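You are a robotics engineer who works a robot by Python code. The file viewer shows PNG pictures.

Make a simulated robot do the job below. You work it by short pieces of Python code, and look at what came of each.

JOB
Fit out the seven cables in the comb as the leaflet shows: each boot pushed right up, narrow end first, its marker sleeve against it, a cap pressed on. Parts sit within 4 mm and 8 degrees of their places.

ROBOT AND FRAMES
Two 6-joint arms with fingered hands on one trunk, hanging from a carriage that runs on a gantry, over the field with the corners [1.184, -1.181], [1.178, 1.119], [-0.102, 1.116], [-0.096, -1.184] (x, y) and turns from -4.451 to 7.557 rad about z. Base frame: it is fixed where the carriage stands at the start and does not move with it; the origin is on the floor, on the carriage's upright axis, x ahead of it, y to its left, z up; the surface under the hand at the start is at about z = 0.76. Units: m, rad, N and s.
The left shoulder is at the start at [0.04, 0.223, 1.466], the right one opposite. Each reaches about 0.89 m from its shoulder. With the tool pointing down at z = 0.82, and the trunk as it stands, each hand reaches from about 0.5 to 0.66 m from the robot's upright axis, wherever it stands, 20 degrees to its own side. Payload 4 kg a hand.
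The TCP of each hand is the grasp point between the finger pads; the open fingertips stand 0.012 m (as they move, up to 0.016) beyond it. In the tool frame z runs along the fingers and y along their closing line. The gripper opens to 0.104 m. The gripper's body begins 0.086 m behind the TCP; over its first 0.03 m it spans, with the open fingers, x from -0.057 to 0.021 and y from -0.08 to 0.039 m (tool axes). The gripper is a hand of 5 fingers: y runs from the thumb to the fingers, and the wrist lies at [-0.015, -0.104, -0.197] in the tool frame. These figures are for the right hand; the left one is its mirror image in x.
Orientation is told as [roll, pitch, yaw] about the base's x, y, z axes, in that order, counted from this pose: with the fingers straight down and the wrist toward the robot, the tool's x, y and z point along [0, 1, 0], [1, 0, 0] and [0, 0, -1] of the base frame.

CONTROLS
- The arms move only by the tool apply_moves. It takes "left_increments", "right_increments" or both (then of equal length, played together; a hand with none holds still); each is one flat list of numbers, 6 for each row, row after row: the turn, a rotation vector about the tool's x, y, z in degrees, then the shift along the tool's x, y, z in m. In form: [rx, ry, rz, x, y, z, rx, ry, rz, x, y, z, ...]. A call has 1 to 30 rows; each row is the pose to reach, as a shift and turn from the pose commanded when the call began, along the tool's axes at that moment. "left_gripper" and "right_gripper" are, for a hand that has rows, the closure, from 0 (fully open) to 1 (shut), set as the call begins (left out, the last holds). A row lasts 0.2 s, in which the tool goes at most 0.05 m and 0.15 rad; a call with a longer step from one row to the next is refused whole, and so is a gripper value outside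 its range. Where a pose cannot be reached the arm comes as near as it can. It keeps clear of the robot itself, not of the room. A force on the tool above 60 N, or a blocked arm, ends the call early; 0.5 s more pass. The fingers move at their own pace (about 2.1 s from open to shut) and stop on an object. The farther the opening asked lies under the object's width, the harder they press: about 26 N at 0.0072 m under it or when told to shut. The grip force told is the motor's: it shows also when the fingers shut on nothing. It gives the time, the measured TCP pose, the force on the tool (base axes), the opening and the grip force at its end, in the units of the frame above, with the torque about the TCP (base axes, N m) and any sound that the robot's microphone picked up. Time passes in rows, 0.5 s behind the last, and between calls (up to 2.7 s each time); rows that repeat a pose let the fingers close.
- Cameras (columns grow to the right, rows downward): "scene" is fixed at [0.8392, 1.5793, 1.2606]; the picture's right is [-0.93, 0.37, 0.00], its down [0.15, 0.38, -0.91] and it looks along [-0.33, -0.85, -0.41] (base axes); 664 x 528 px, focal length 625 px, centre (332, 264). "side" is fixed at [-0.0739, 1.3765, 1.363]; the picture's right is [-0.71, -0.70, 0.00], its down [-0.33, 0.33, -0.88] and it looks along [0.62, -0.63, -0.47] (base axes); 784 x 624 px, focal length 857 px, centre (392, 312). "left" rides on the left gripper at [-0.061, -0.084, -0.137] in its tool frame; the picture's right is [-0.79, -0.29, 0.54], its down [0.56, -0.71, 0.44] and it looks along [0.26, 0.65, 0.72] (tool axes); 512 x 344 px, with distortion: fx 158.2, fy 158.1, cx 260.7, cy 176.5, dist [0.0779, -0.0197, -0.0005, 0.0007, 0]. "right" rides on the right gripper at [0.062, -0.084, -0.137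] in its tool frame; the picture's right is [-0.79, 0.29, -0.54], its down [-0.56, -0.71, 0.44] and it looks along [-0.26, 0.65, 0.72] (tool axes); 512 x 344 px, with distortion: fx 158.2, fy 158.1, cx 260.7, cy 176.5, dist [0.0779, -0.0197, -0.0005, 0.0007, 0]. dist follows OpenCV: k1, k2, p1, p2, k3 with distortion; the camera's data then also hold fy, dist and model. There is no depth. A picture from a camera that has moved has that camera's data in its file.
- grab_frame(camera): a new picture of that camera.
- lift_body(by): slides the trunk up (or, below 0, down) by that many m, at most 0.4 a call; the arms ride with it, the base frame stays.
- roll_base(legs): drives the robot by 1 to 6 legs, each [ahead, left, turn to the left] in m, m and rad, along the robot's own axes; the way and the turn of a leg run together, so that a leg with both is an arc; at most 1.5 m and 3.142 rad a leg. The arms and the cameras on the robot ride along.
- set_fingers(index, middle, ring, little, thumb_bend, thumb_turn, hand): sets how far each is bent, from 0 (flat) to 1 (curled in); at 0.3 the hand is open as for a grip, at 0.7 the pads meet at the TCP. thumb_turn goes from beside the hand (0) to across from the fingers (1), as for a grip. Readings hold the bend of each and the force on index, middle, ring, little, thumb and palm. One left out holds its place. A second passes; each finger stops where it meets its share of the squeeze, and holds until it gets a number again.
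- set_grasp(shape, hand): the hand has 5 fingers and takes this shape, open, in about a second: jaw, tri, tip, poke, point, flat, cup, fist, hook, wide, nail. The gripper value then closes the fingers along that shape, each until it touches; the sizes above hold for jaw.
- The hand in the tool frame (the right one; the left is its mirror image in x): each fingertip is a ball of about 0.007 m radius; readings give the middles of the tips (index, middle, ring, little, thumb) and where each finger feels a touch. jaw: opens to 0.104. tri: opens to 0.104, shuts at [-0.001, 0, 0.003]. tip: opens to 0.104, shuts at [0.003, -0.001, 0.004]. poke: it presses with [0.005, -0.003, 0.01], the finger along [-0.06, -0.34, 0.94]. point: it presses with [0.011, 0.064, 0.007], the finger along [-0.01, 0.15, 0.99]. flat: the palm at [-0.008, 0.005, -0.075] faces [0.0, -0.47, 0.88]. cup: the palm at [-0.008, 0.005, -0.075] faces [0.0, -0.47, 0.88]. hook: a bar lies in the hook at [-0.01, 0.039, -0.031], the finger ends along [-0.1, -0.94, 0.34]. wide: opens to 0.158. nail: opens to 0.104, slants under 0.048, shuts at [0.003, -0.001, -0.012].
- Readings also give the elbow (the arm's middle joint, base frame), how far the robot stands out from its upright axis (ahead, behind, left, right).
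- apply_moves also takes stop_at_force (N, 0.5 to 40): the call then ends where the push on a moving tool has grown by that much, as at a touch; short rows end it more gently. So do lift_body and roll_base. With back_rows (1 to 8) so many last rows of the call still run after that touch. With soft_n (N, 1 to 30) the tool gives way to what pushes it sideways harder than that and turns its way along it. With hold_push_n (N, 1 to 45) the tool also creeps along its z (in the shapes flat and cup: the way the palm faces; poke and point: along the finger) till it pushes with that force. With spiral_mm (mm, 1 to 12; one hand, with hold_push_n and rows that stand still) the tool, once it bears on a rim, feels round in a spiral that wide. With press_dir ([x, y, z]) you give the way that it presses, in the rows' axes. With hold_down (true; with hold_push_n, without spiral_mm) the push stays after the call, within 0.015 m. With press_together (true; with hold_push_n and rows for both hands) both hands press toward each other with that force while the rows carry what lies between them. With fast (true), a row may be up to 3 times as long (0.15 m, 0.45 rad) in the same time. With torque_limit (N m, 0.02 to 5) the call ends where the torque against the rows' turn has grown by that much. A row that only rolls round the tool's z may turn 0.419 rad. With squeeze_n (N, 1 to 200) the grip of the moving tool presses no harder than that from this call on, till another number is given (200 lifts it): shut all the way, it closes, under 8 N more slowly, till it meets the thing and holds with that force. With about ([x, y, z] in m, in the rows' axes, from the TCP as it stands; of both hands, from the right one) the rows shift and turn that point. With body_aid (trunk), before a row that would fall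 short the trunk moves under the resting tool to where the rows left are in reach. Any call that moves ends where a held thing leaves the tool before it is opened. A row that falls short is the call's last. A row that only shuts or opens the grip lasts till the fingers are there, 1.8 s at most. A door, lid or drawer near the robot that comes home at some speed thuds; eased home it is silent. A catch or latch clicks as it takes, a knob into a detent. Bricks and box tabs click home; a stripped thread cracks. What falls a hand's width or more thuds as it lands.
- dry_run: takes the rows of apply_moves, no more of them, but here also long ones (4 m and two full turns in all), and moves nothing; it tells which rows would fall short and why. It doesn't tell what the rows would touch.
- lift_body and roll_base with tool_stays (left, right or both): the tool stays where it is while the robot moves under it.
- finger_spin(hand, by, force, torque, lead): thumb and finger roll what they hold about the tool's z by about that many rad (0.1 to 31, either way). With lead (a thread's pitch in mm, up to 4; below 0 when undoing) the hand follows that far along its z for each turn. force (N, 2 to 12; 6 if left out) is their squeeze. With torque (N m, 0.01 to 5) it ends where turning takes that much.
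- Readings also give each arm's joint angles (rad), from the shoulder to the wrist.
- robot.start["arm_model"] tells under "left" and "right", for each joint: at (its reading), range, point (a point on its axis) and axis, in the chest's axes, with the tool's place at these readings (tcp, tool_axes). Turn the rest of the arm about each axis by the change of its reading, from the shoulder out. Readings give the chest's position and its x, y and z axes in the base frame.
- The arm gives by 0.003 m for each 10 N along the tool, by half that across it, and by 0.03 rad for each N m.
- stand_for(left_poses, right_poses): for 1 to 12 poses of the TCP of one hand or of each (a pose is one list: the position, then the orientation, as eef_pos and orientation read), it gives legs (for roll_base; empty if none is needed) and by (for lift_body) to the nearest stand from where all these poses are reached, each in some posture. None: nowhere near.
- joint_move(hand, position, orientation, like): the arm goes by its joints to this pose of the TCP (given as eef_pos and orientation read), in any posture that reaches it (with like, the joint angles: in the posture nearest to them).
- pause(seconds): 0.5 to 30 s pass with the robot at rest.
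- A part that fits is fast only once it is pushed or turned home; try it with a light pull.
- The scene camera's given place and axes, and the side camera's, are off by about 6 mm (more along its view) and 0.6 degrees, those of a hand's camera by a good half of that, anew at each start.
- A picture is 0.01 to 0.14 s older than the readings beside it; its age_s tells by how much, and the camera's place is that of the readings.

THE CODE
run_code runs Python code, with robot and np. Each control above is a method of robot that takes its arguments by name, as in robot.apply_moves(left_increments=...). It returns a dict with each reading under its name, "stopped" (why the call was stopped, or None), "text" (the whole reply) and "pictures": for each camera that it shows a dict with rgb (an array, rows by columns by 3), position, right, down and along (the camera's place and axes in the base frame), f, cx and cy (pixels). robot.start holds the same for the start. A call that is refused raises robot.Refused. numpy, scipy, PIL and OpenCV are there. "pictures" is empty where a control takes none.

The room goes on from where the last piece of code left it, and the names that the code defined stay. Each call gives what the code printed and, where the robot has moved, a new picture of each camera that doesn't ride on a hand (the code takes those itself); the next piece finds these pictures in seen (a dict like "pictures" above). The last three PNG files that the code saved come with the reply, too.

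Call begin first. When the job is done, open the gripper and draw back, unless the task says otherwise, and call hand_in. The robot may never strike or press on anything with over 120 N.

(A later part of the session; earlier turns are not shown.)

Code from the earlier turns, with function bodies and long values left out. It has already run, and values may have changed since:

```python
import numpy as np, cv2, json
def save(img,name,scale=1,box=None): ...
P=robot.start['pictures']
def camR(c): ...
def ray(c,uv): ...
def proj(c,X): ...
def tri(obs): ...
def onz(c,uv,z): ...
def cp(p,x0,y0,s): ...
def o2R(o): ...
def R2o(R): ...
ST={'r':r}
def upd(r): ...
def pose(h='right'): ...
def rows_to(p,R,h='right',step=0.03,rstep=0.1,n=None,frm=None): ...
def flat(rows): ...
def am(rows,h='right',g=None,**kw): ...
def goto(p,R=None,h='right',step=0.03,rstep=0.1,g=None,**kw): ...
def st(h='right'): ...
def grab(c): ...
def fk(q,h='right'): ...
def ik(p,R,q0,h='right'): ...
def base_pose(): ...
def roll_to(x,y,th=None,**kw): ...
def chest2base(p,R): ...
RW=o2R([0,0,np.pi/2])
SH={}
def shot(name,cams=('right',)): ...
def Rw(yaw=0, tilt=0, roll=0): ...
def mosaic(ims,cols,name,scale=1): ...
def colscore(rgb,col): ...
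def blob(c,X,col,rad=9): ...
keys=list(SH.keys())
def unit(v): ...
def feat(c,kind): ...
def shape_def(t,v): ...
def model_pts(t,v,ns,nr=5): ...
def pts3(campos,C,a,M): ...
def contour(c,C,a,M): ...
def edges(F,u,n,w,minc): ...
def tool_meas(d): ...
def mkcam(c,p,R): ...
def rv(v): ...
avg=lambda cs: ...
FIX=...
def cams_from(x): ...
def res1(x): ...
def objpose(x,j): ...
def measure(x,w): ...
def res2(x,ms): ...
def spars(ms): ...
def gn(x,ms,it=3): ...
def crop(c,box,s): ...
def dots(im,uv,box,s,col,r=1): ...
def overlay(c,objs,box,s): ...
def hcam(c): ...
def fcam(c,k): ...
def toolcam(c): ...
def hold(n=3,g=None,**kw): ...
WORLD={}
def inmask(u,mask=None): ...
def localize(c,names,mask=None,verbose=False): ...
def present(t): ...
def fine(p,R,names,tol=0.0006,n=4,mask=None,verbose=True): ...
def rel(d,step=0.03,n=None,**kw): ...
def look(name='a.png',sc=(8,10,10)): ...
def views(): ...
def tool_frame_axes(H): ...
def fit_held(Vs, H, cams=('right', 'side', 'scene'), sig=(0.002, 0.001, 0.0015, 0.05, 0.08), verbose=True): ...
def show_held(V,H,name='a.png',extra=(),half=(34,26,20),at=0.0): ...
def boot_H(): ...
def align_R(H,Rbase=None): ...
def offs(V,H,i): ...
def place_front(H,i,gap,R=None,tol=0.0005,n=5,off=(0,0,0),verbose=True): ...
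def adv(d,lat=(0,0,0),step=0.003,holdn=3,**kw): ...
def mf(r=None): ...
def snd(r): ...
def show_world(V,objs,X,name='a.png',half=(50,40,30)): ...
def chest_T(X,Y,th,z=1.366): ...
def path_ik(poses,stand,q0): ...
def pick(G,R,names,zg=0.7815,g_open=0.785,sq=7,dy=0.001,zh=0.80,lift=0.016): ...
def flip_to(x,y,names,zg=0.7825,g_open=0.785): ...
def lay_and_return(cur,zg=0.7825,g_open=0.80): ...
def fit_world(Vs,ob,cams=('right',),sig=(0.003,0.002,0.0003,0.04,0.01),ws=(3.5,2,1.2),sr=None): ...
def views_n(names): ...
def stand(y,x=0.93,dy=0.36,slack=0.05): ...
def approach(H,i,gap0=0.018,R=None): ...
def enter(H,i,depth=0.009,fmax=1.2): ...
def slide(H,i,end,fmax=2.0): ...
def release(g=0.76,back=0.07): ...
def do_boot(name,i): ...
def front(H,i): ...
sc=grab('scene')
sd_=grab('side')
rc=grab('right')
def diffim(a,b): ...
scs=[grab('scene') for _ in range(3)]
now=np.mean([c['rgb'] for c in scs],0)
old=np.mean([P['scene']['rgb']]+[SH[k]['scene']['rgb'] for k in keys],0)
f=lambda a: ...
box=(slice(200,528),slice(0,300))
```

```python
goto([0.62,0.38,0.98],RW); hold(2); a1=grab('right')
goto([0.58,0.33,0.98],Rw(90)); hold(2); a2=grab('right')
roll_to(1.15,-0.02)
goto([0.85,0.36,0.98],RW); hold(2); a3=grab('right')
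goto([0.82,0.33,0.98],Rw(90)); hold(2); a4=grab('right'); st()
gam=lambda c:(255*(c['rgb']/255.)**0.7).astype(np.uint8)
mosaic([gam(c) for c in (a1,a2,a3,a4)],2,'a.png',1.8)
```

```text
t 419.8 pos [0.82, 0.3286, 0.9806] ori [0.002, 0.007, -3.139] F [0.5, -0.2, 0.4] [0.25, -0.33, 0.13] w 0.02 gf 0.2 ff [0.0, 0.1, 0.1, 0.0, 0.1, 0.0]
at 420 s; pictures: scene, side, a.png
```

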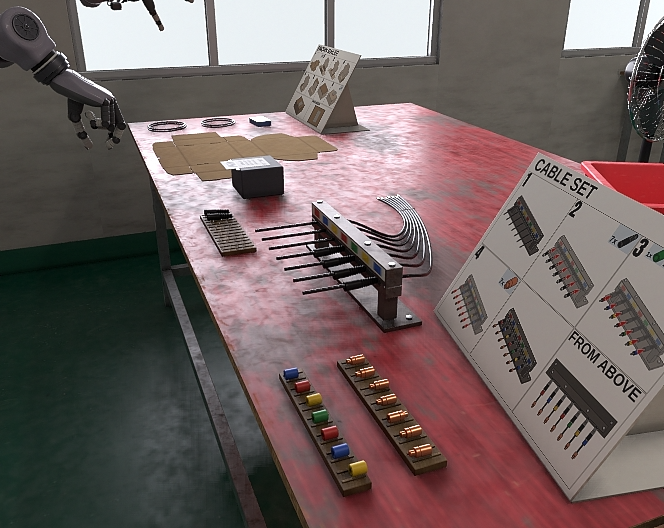

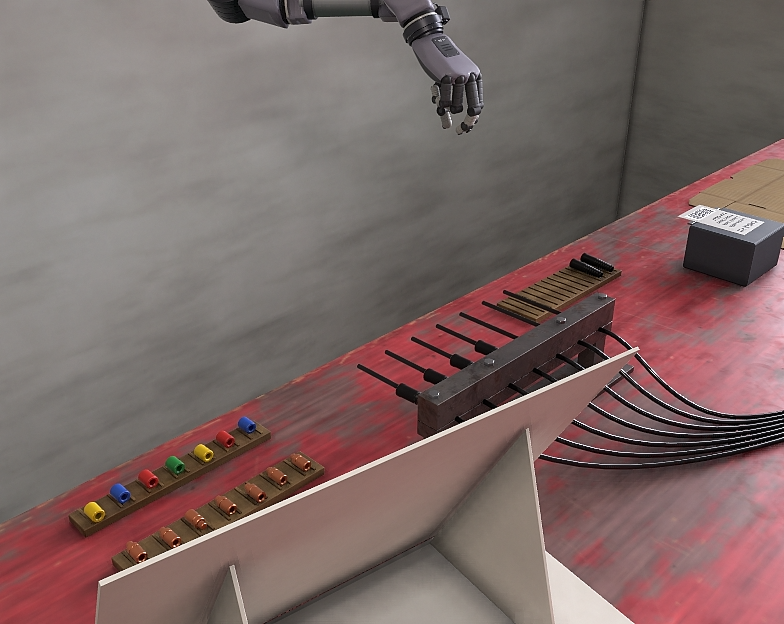

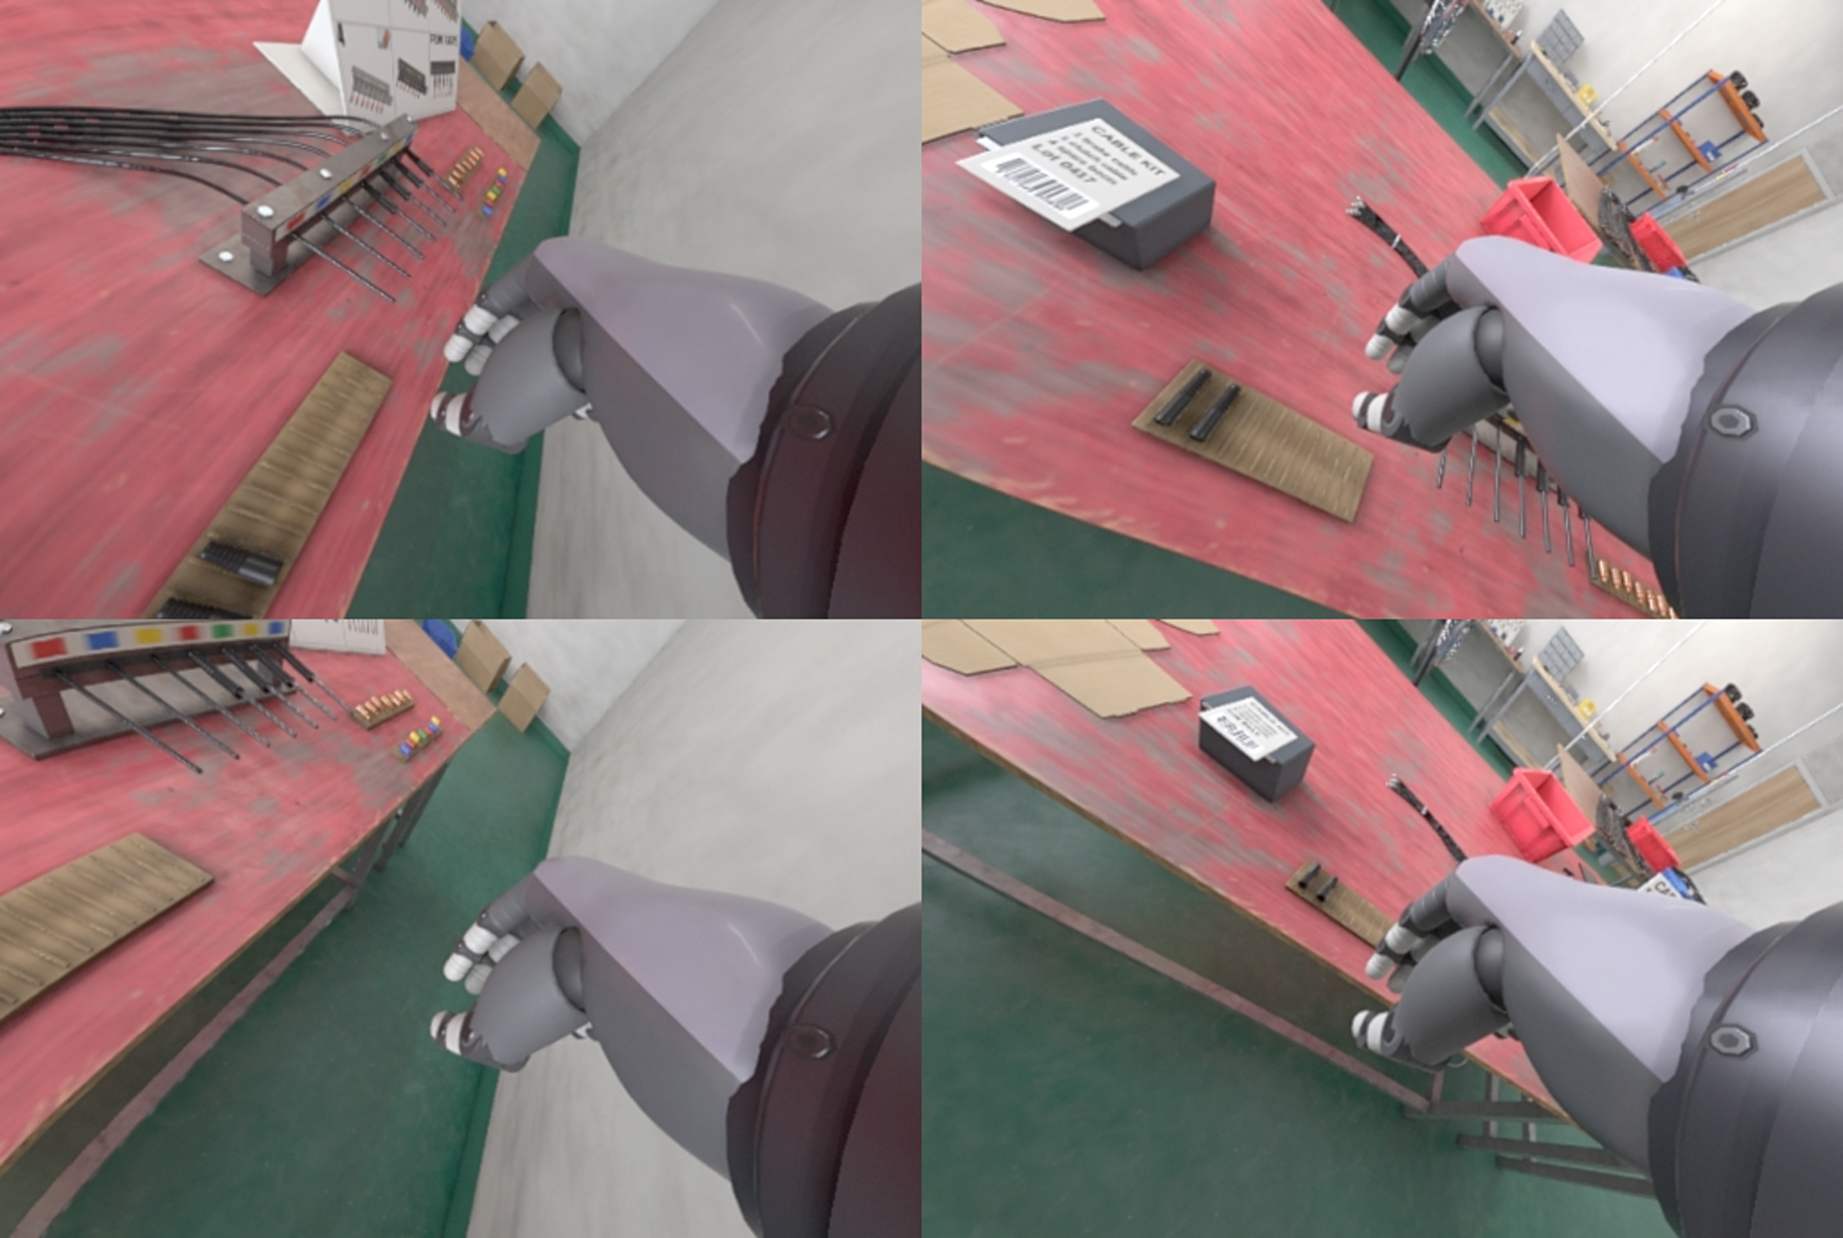

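```python
goto([0.85,0.33,0.98],Rw(135)); hold(2); a5=grab('right')
goto([0.85,0.36,0.98],Rw(45)); hold(2); a6=grab('right')
def bright(c,box,s,gain=2.2):
    im=crop(c,box,s).astype(float)*gain; return np.clip(im,0,255).astype(np.uint8)
mosaic([bright(a3,(0,60,320,344),2.8),bright(a4,(0,60,400,344),2.8)],2,'a.png',0.85)
mosaic([bright(a5,(0,0,400,344),2.4),bright(a6,(0,0,400,344),2.4)],2,'b.png',0.95)
```

```text
at 424 s; pictures: scene, side, a.png, b.png
```

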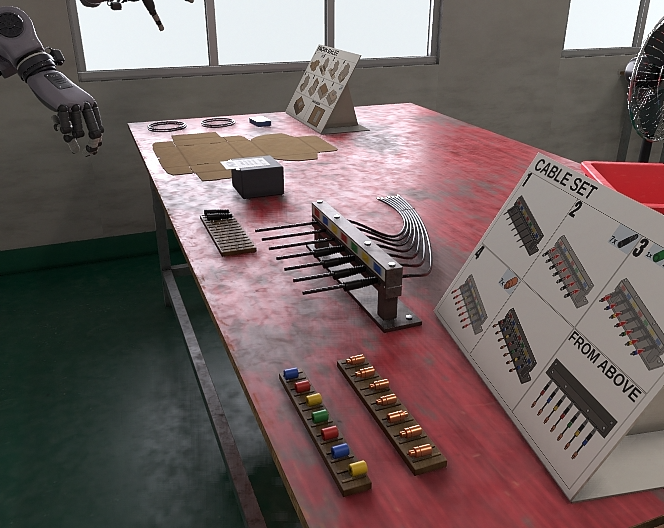

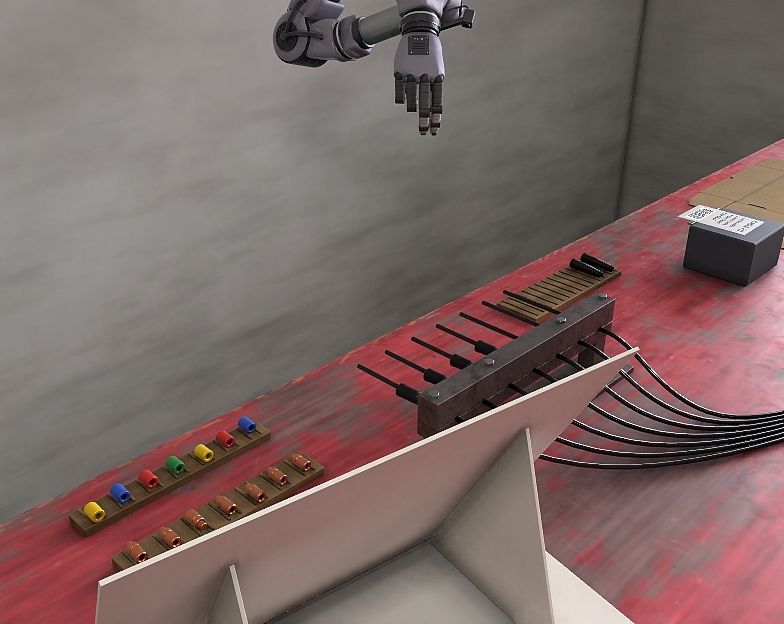

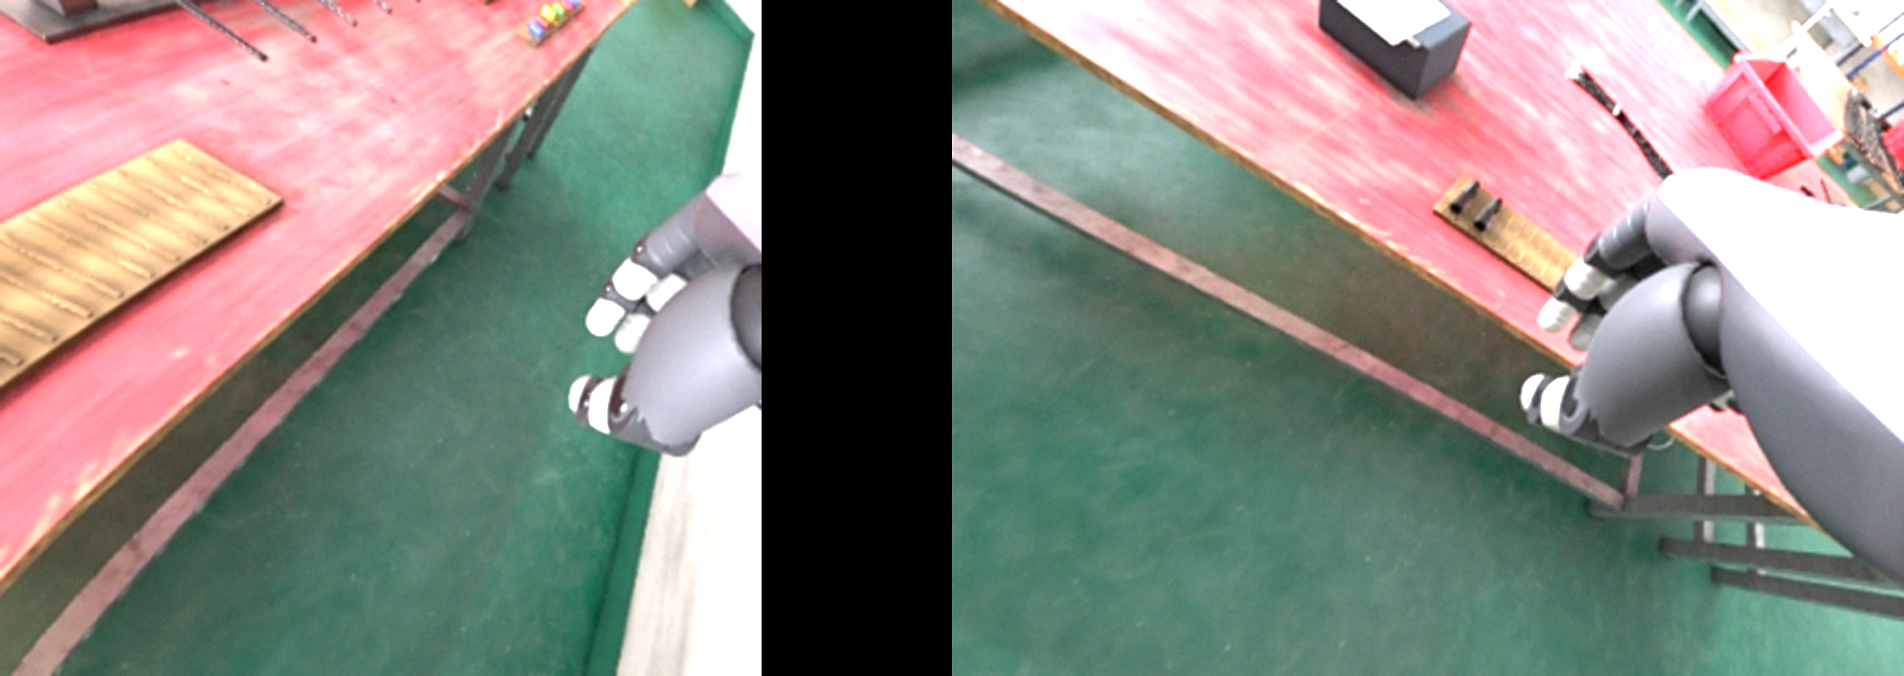

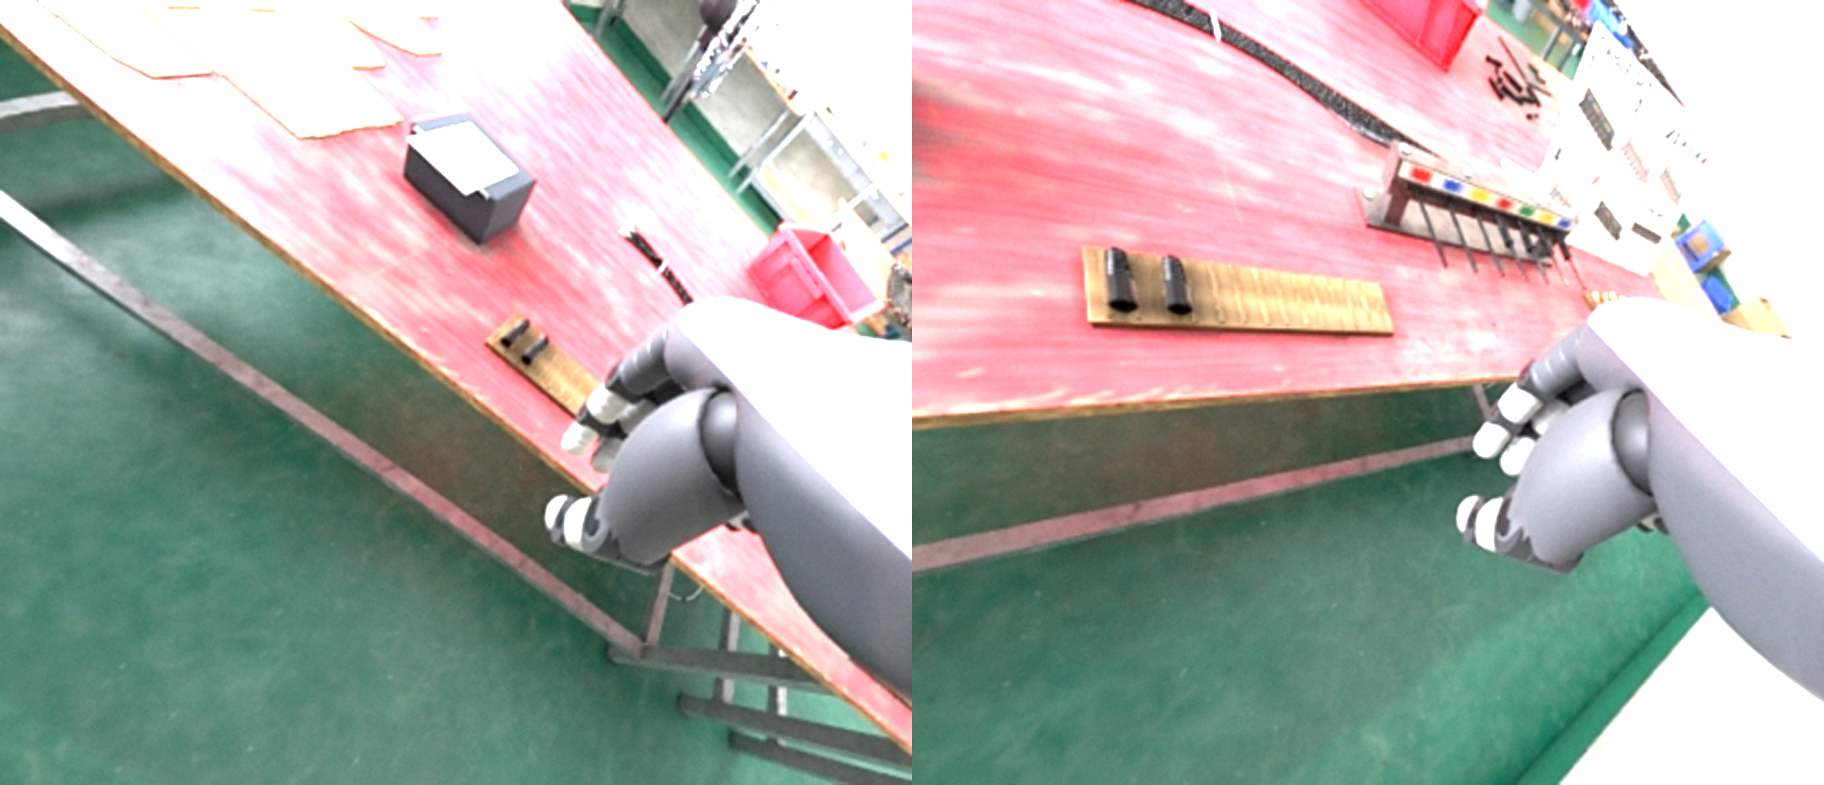

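```python
sc=grab('scene'); sd_=grab('side')
def ratio(a,b):
    a=cv2.GaussianBlur(a.astype(float).sum(2),(0,0),0.8)+15; b=cv2.GaussianBlur(b.astype(float).sum(2),(0,0),0.8)+15
    l=np.log(a/b); l-=cv2.medianBlur(l.astype(np.float32),5)*0+np.median(l)
    return np.repeat(np.clip(128+l*200,0,255).astype(np.uint8)[...,None],3,2)
mosaic([ratio(sc['rgb'],P['scene']['rgb']),ratio(sd_['rgb'],P['side']['rgb'])],2,'a.png',1.2)
mosaic([bright(a3,(0,0,230,90),7,1.5),bright(a6,(170,40,330,130),7,1.5)],1,'b.png')
```

```text
at 424 s; pictures: a.png, b.png
```

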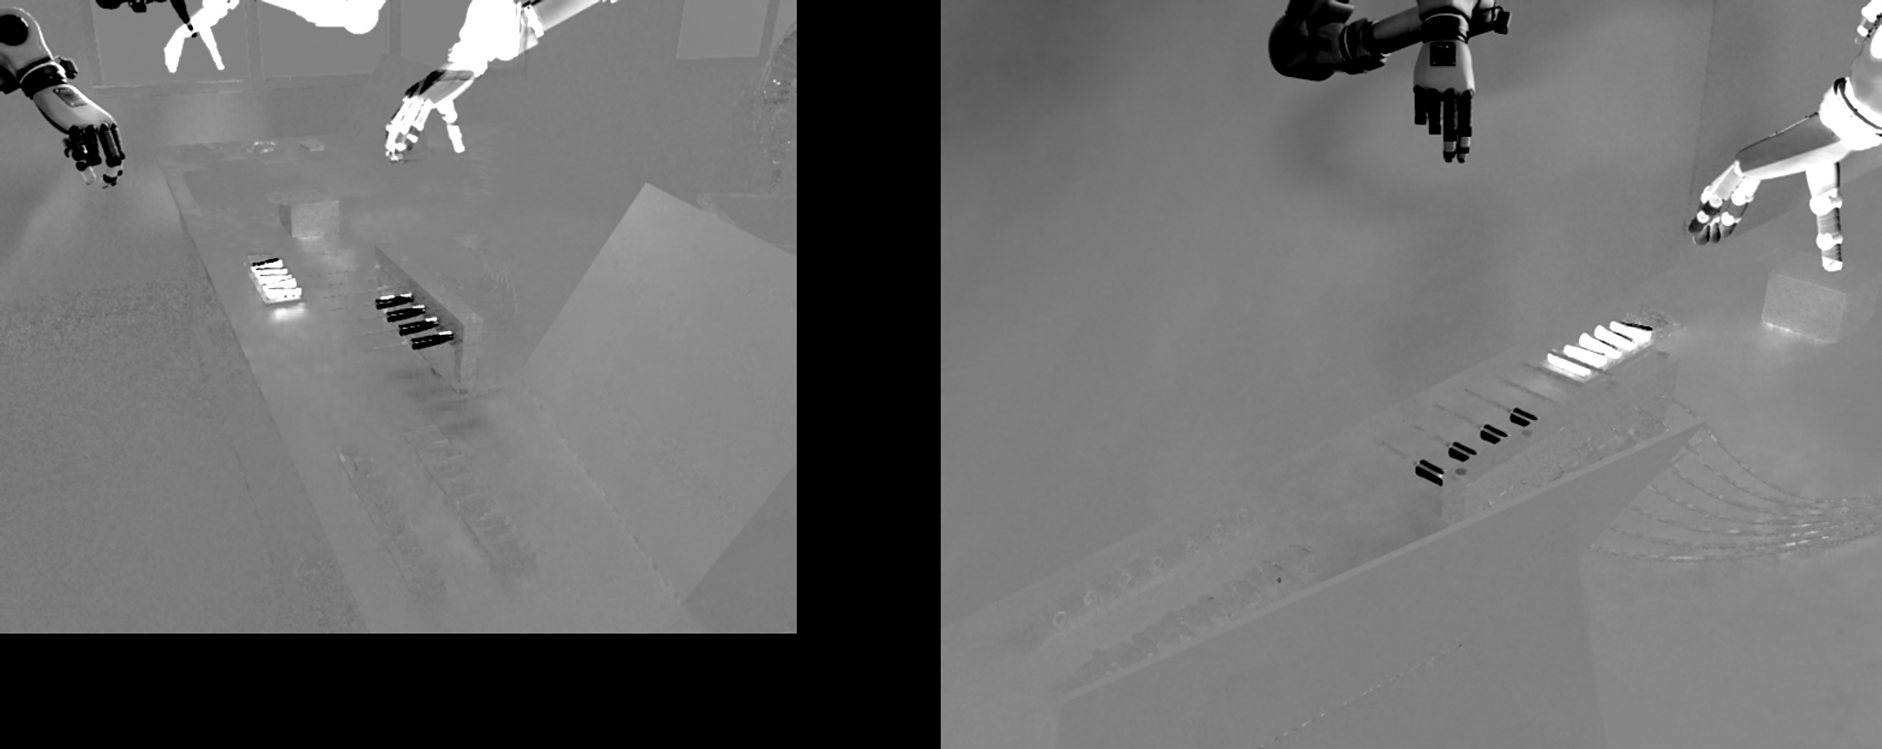

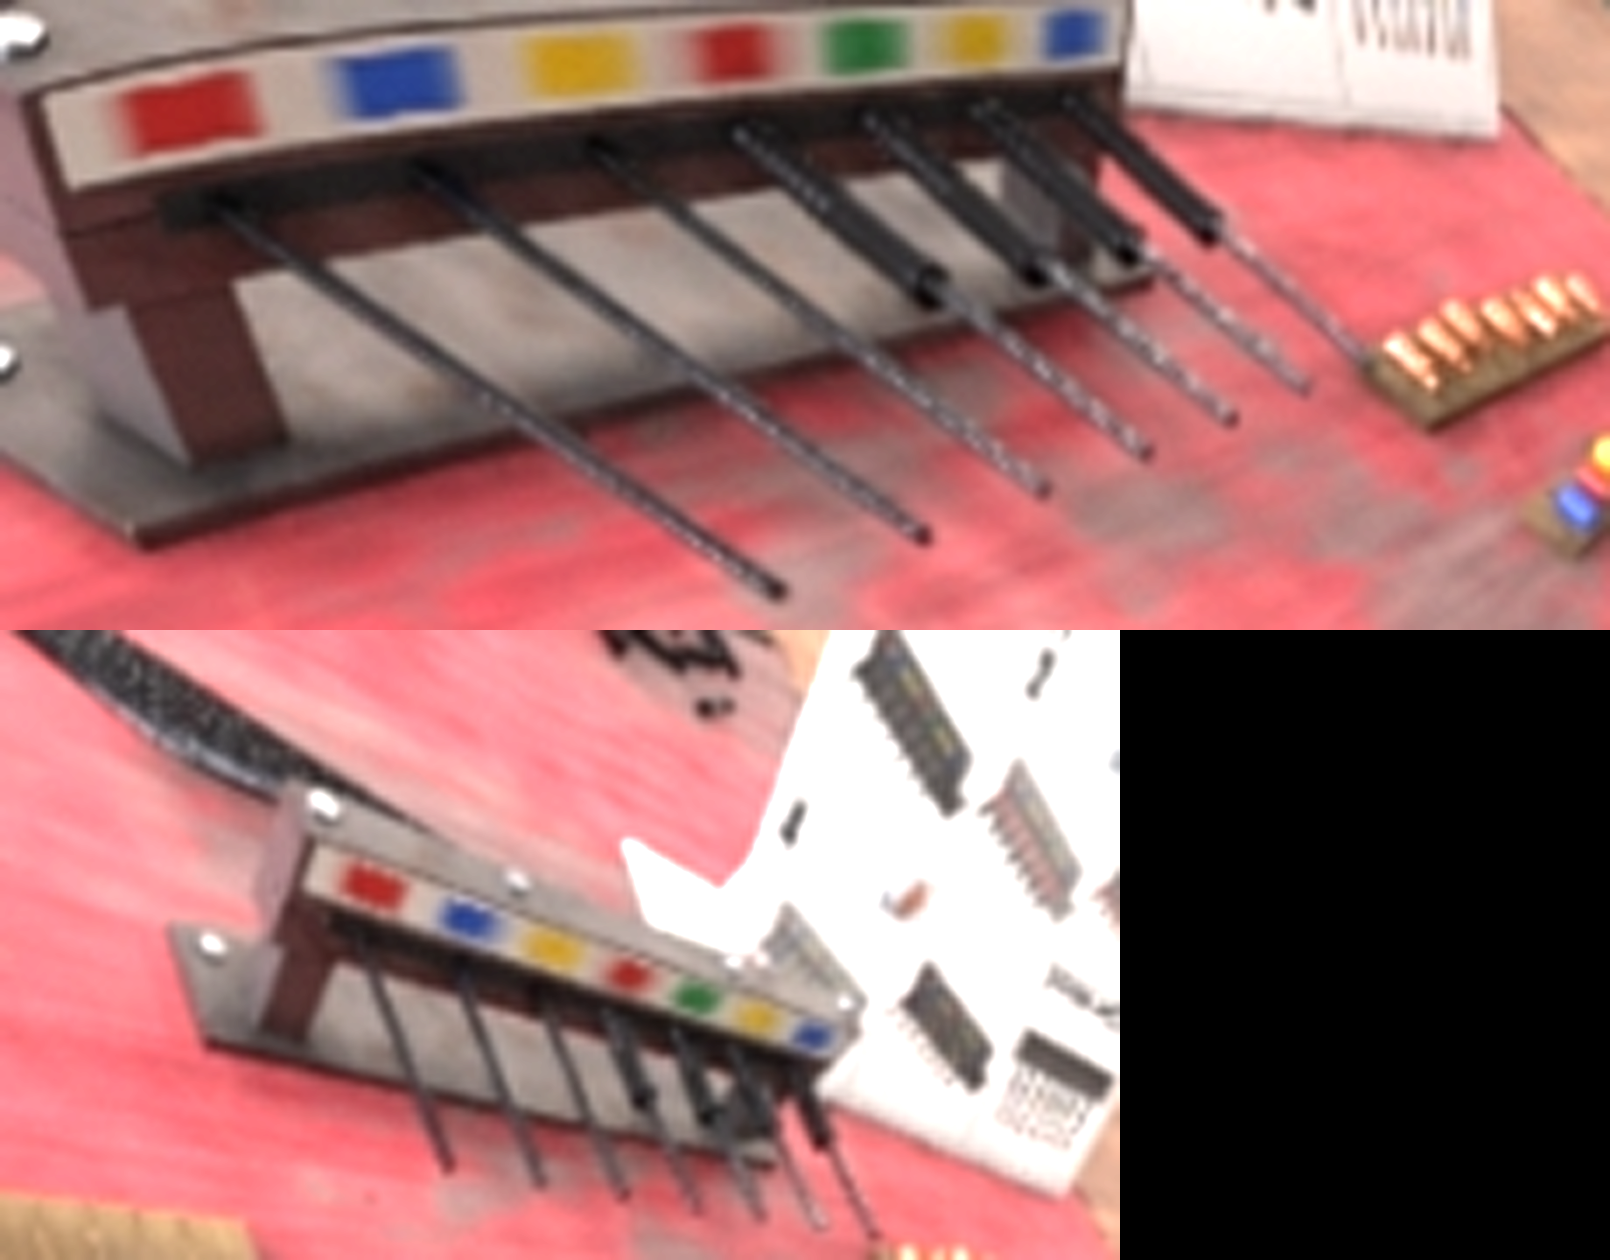

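```python
Sc=fcam(sc,'scene')
print([onz(Sc,uv,0).round(2) for uv in [(0,528),(240,528),(290,528),(0,276),(165,255),(170,306)]])
h3,h4,h5,h6=[hcam(c) for c in (a3,a4,a5,a6)]
print('leg foot',tri([(h4,((1592-952)/2.38,60+512/2.38)),(h5,(610/2.28,655/2.28)),(h3,(458/2.38,60+240/2.38))]))
print('rail end',tri([(h4,((1622-952)/2.38,60+498/2.38)),(h5,(645/2.28,645/2.28)),(h3,(466/2.38,60+212/2.38))]))
print('wall',onz(h3,(590/2.38,60+660/2.38),0),onz(h3,(720/2.38,60+130/2.38),0),onz(h6,((1760-912)/2.28,745/2.28),0))
def floor_view(c,xr=(-0.6,1.5),yr=(-1.2,1.6),res=0.005,z=0,hand=True):
    xs=np.arange(xr[0],xr[1],res); ys=np.arange(yr[0],yr[1],res); X,Y=np.meshgrid(xs,ys,indexing='ij')
    Pts=np.stack([X.ravel(),Y.ravel(),np.full(X.size,z)],1); u=proj(c,Pts); q=(Pts-c['position'])@camR(c)
    H_,W_=c['rgb'].shape[:2]; ok=(q[:,2]>0.02)&(np.hypot(q[:,0],q[:,1])<1.85*q[:,2])&(u[:,0]>0)&(u[:,0]<W_)&(u[:,1]>0)&(u[:,1]<H_)
    if hand: ok&=~inmask(u)
    if z<0.7 and c['position'][2]>0.76:
        t=(0.75-z)/(c['position'][2]-z); Q=Pts+t*(c['position']-Pts); ok&=~((Q[:,0]<0.705)&(Q[:,0]>-0.56)&(Q[:,1]>-1.0))
    u=np.nan_to_num(np.clip(u,-10,2000)).astype(np.float32)
    im=cv2.remap(c['rgb'],(u[:,0]-.5).reshape(X.shape),(u[:,1]-.5).reshape(X.shape),cv2.INTER_CUBIC)
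    im[~ok.reshape(X.shape)]=0
    return im
fl=[floor_view(c) for c in (h3,h4,h5,h6)]+[floor_view(Sc,hand=False)]
mosaic([np.clip(f.astype(float)*2.2,0,255).astype(np.uint8) for f in fl],3,'a.png')
```

```text
[array([1.19, 0.21, 0.  ]), array([0.63, 0.43, 0.  ]), array([0.51, 0.47, 0.  ]), array([ 1.32, -1.41,  0.  ]), array([ 0.57, -1.39,  0.  ]), array([ 0.63, -0.83,  0.  ])]
leg foot (array([ 0.6304,  1.0204, -0.0141]), [5.9, 2.0, 5.1])
rail end (array([0.643 , 0.9072, 0.2814]), [3.2, 4.3, 1.5])
wall [1.4931 0.2215 0.    ] [1.4688 2.9801 0.    ] [2.007 1.848 0.   ]
at 424 s; pictures: a.png
```

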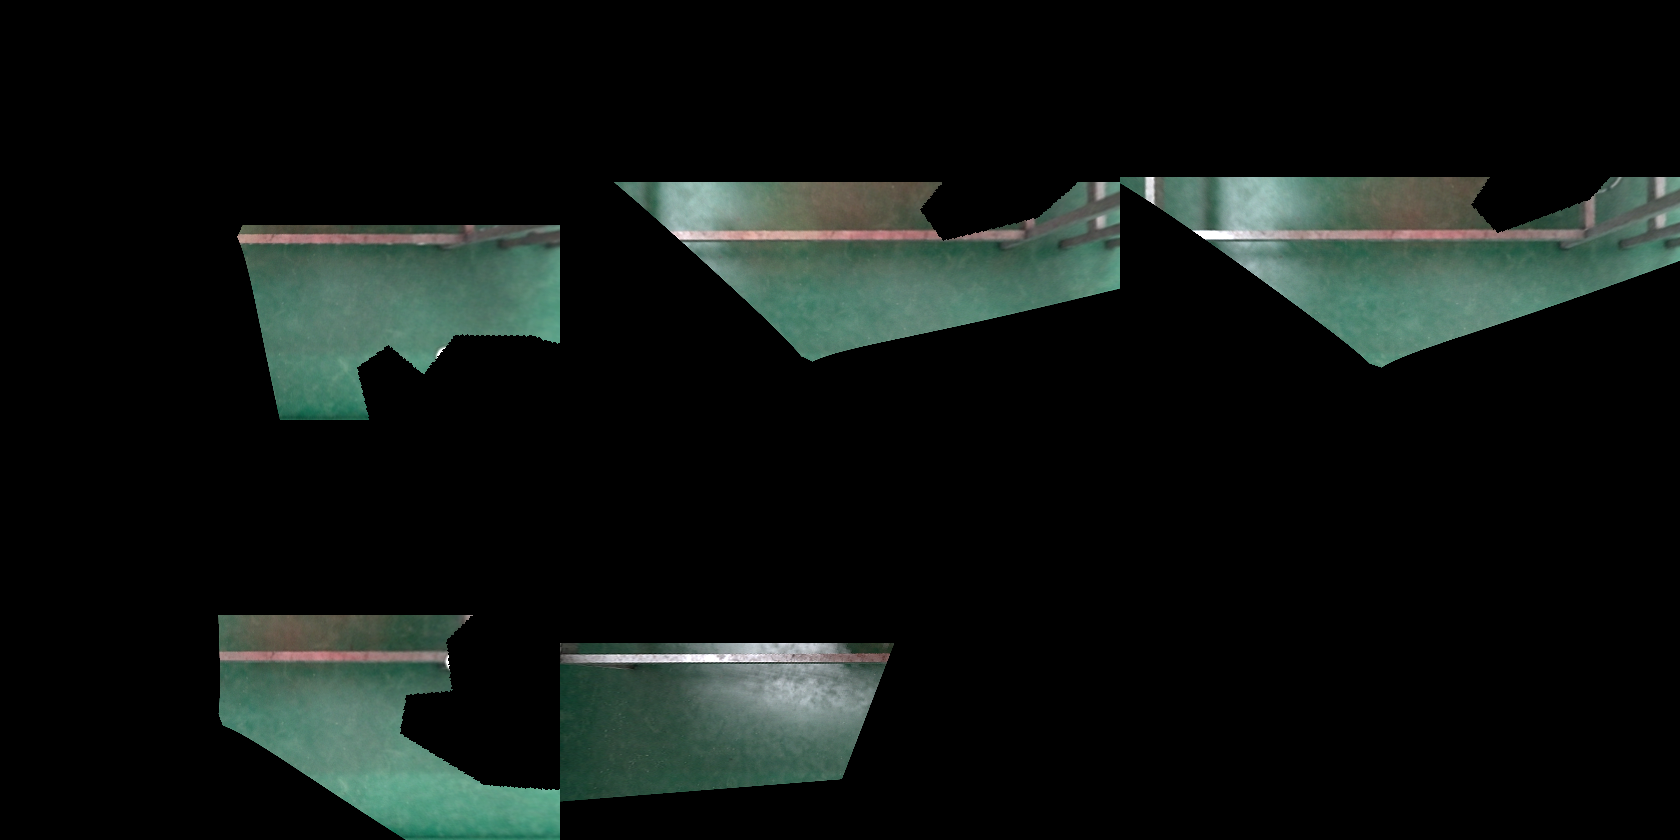

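```python
goto([0.88,0.36,0.95],Rw(90))
upd(robot.lift_body(by=-0.15)); st('left')
print(robot.dry_run(right_increments=flat(rows_to([0.88,0.36,0.55],Rw(90),n=4)))['text'][:300])
goto([0.88,0.36,0.55],Rw(90),stop_at_force=None) if False else goto([0.88,0.36,0.55],Rw(90)); hold(2); st(); a7=grab('right')
goto([0.88,0.36,0.55],Rw(45)); hold(2); st(); a8=grab('right')
mosaic([bright(a7,(0,0,400,344),2.4),bright(a8,(0,0,400,344),2.4)],2,'b.png',0.95)
```

```text
t 427.9 pos [0.5515, -0.3818, 1.0234] ori [0.395, -0.721, 2.927] F [0.2, -0.1, 0.8]  w 0.1038 gf 0.1 ff [0.1, 0.0, 0.0, 0.1, 0.0, 0.0]
every row is in reach
right fingertips at the last pose, as now bent (base frame): [[0.863, 0.354, 0.546], [0.863, 0.371, 0.546], [0.887, 0.387, 0.606], [0.89, 0.403, 0.612], [0.898, 0.361, 0.547]]
t 431.0 pos [0.8819, 0.361, 0.5504] ori [0.0, 0.001, 3.141] F [0.1, 0.1, 0.7] [-0.16, 0.17, -0.12] w 0.02 gf 0.0 ff [0.1, 0.0, 0.0, 0.0, 0.0, 0.1]
t 433.4 pos [0.8787, 0.3582, 0.5492] ori [0.004, 0.0, 2.356] F [0.7, 0.5, -0.1] [-0.18, 0.2, -0.11] w 0.02 gf 0.1 ff [0.0, 0.0, 0.0, 0.0, 0.0, 0.0]
at 433 s; pictures: scene, side, b.png
```

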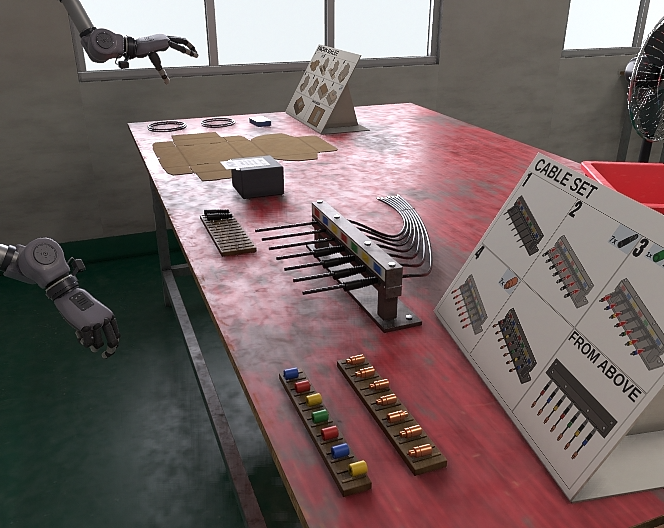

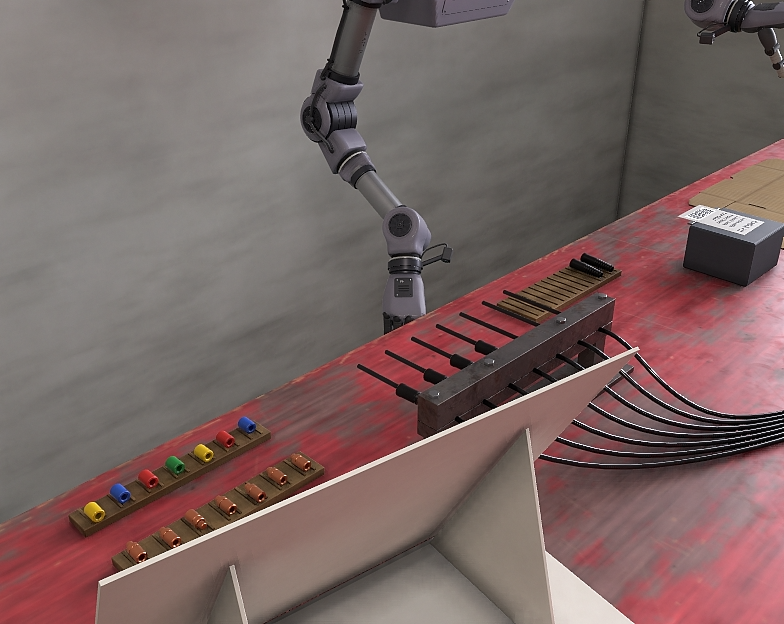

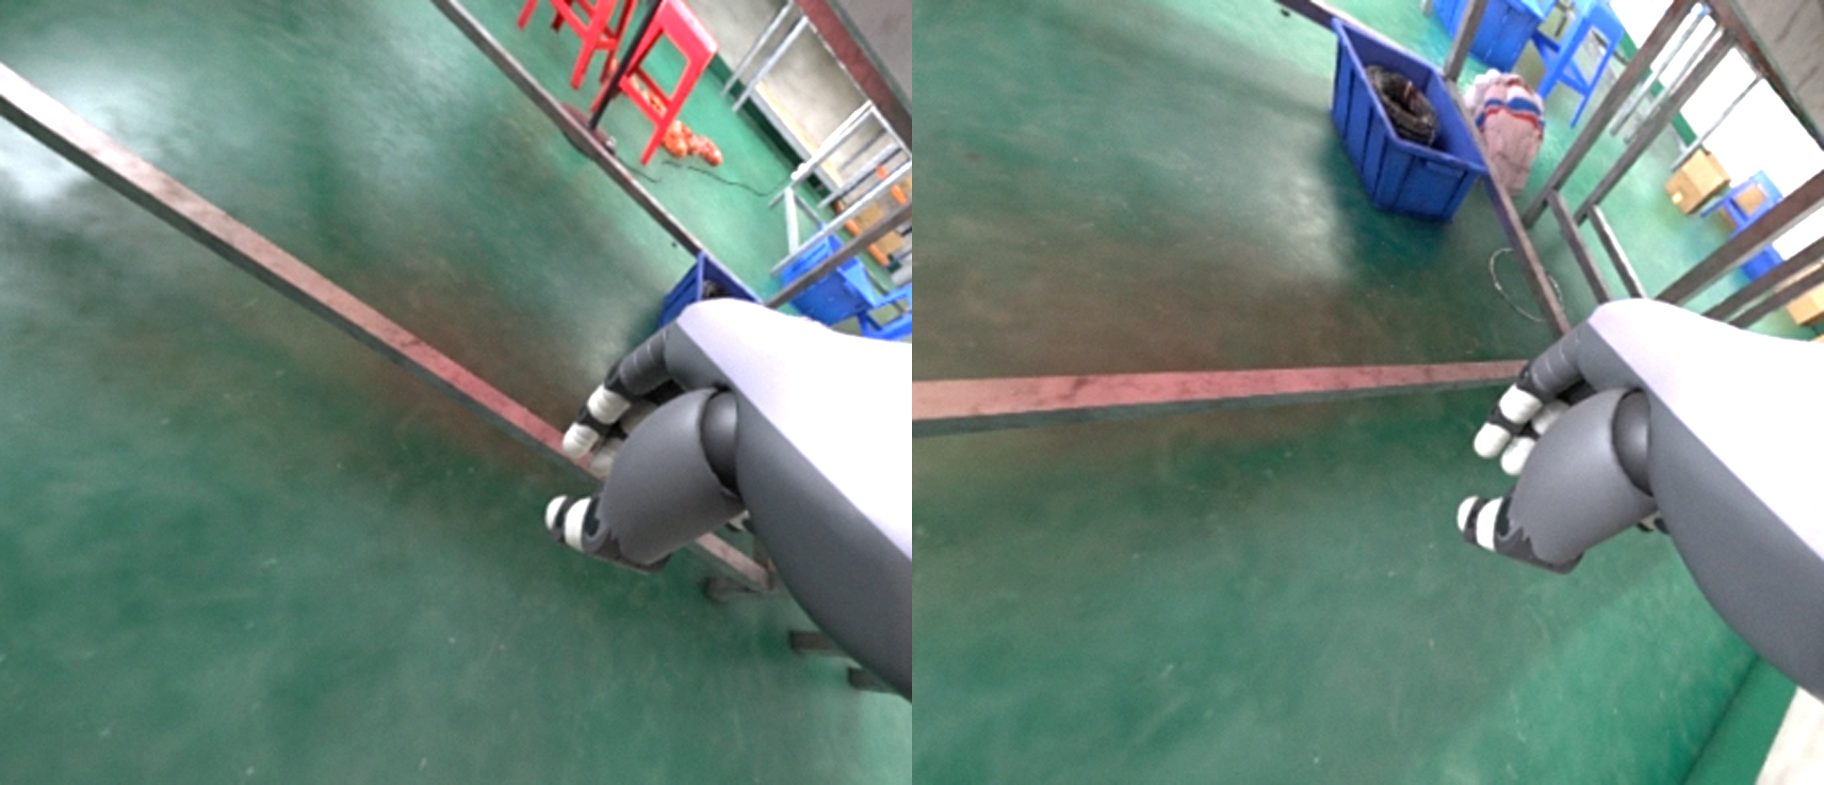

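```python
h7,h8=hcam(a7),hcam(a8)
u7=(675/2.28,245/2.28); u8=((1285-912)/2.28,12/2.28)
print(onz(h7,u7,0.007),onz(h8,u8,0.007),tri([(h7,u7),(h8,u8)]))
mosaic([bright(a7,(276,88,316,128),14),bright(a8,(144,-14,184,26),14)],2,'a.png')
```

```text
[-0.7078  0.6139  0.007 ] [-0.7005  0.6139  0.007 ] (array([-0.6398,  0.6009,  0.0338]), [1.0, 1.0])
at 433 s; pictures: a.png
```

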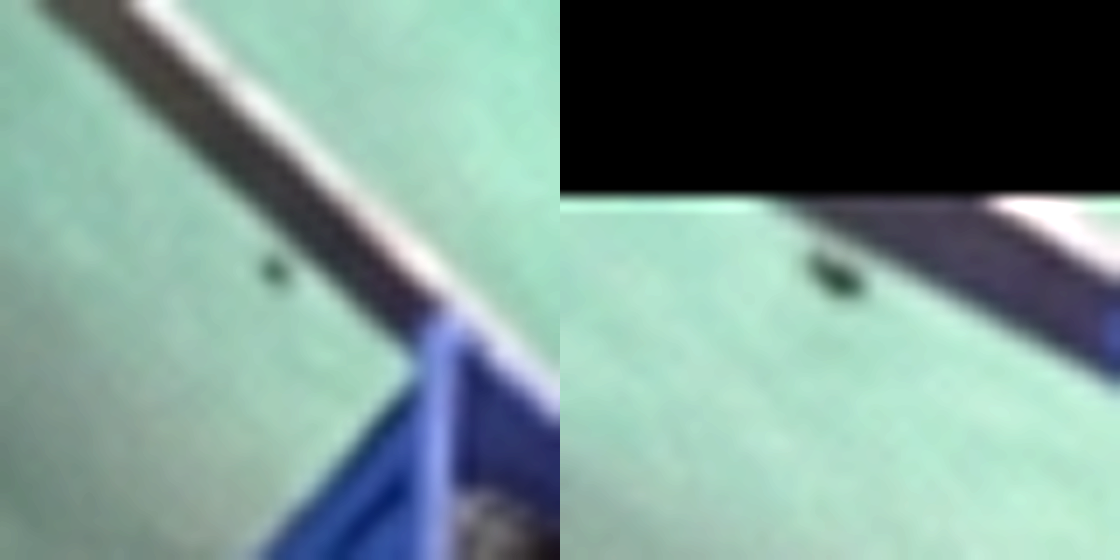

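```python
goto([0.88,0.36,0.55],Rw(90)); goto([0.88,0.36,0.80],Rw(90))
upd(robot.lift_body(by=0.30)); st(); print(ST['r']['chest position'])
roll_to(0.55,0.25); hold(2); a9=grab('right'); st()
roll_to(0.2,0.25); hold(2); a10=grab('right'); st()
mosaic([a9,a10],2,'b.png',1.8)
```

```text
t 441.4 pos [0.8784, 0.3623, 1.068] ori [0.002, 0.001, 3.134] F [0.4, 0.4, -0.5]  w 0.02 gf 0.0 ff [0.0, 0.0, 0.0, 0.0, 0.1, 0.0]
[1.1491, -0.0206, 1.5158]
t 445.6 pos [0.2753, 0.6327, 1.0682] ori [0.002, 0.001, 3.133] F [-0.5, 0.6, -1.0] [0.01, -0.06, -0.7] w 0.02 gf 0.0 ff [0.0, 0.0, 0.0, 0.0, 0.1, 0.1]
t 448.5 pos [-0.0723, 0.6331, 1.0687] ori [0.002, 0.001, 3.131] F [0.0, 0.4, -0.5] [-0.06, -0.01, 0.04] w 0.02 gf 0.1 ff [0.0, 0.1, 0.0, 0.0, 0.0, 0.0]
at 449 s; pictures: scene, side, b.png
```

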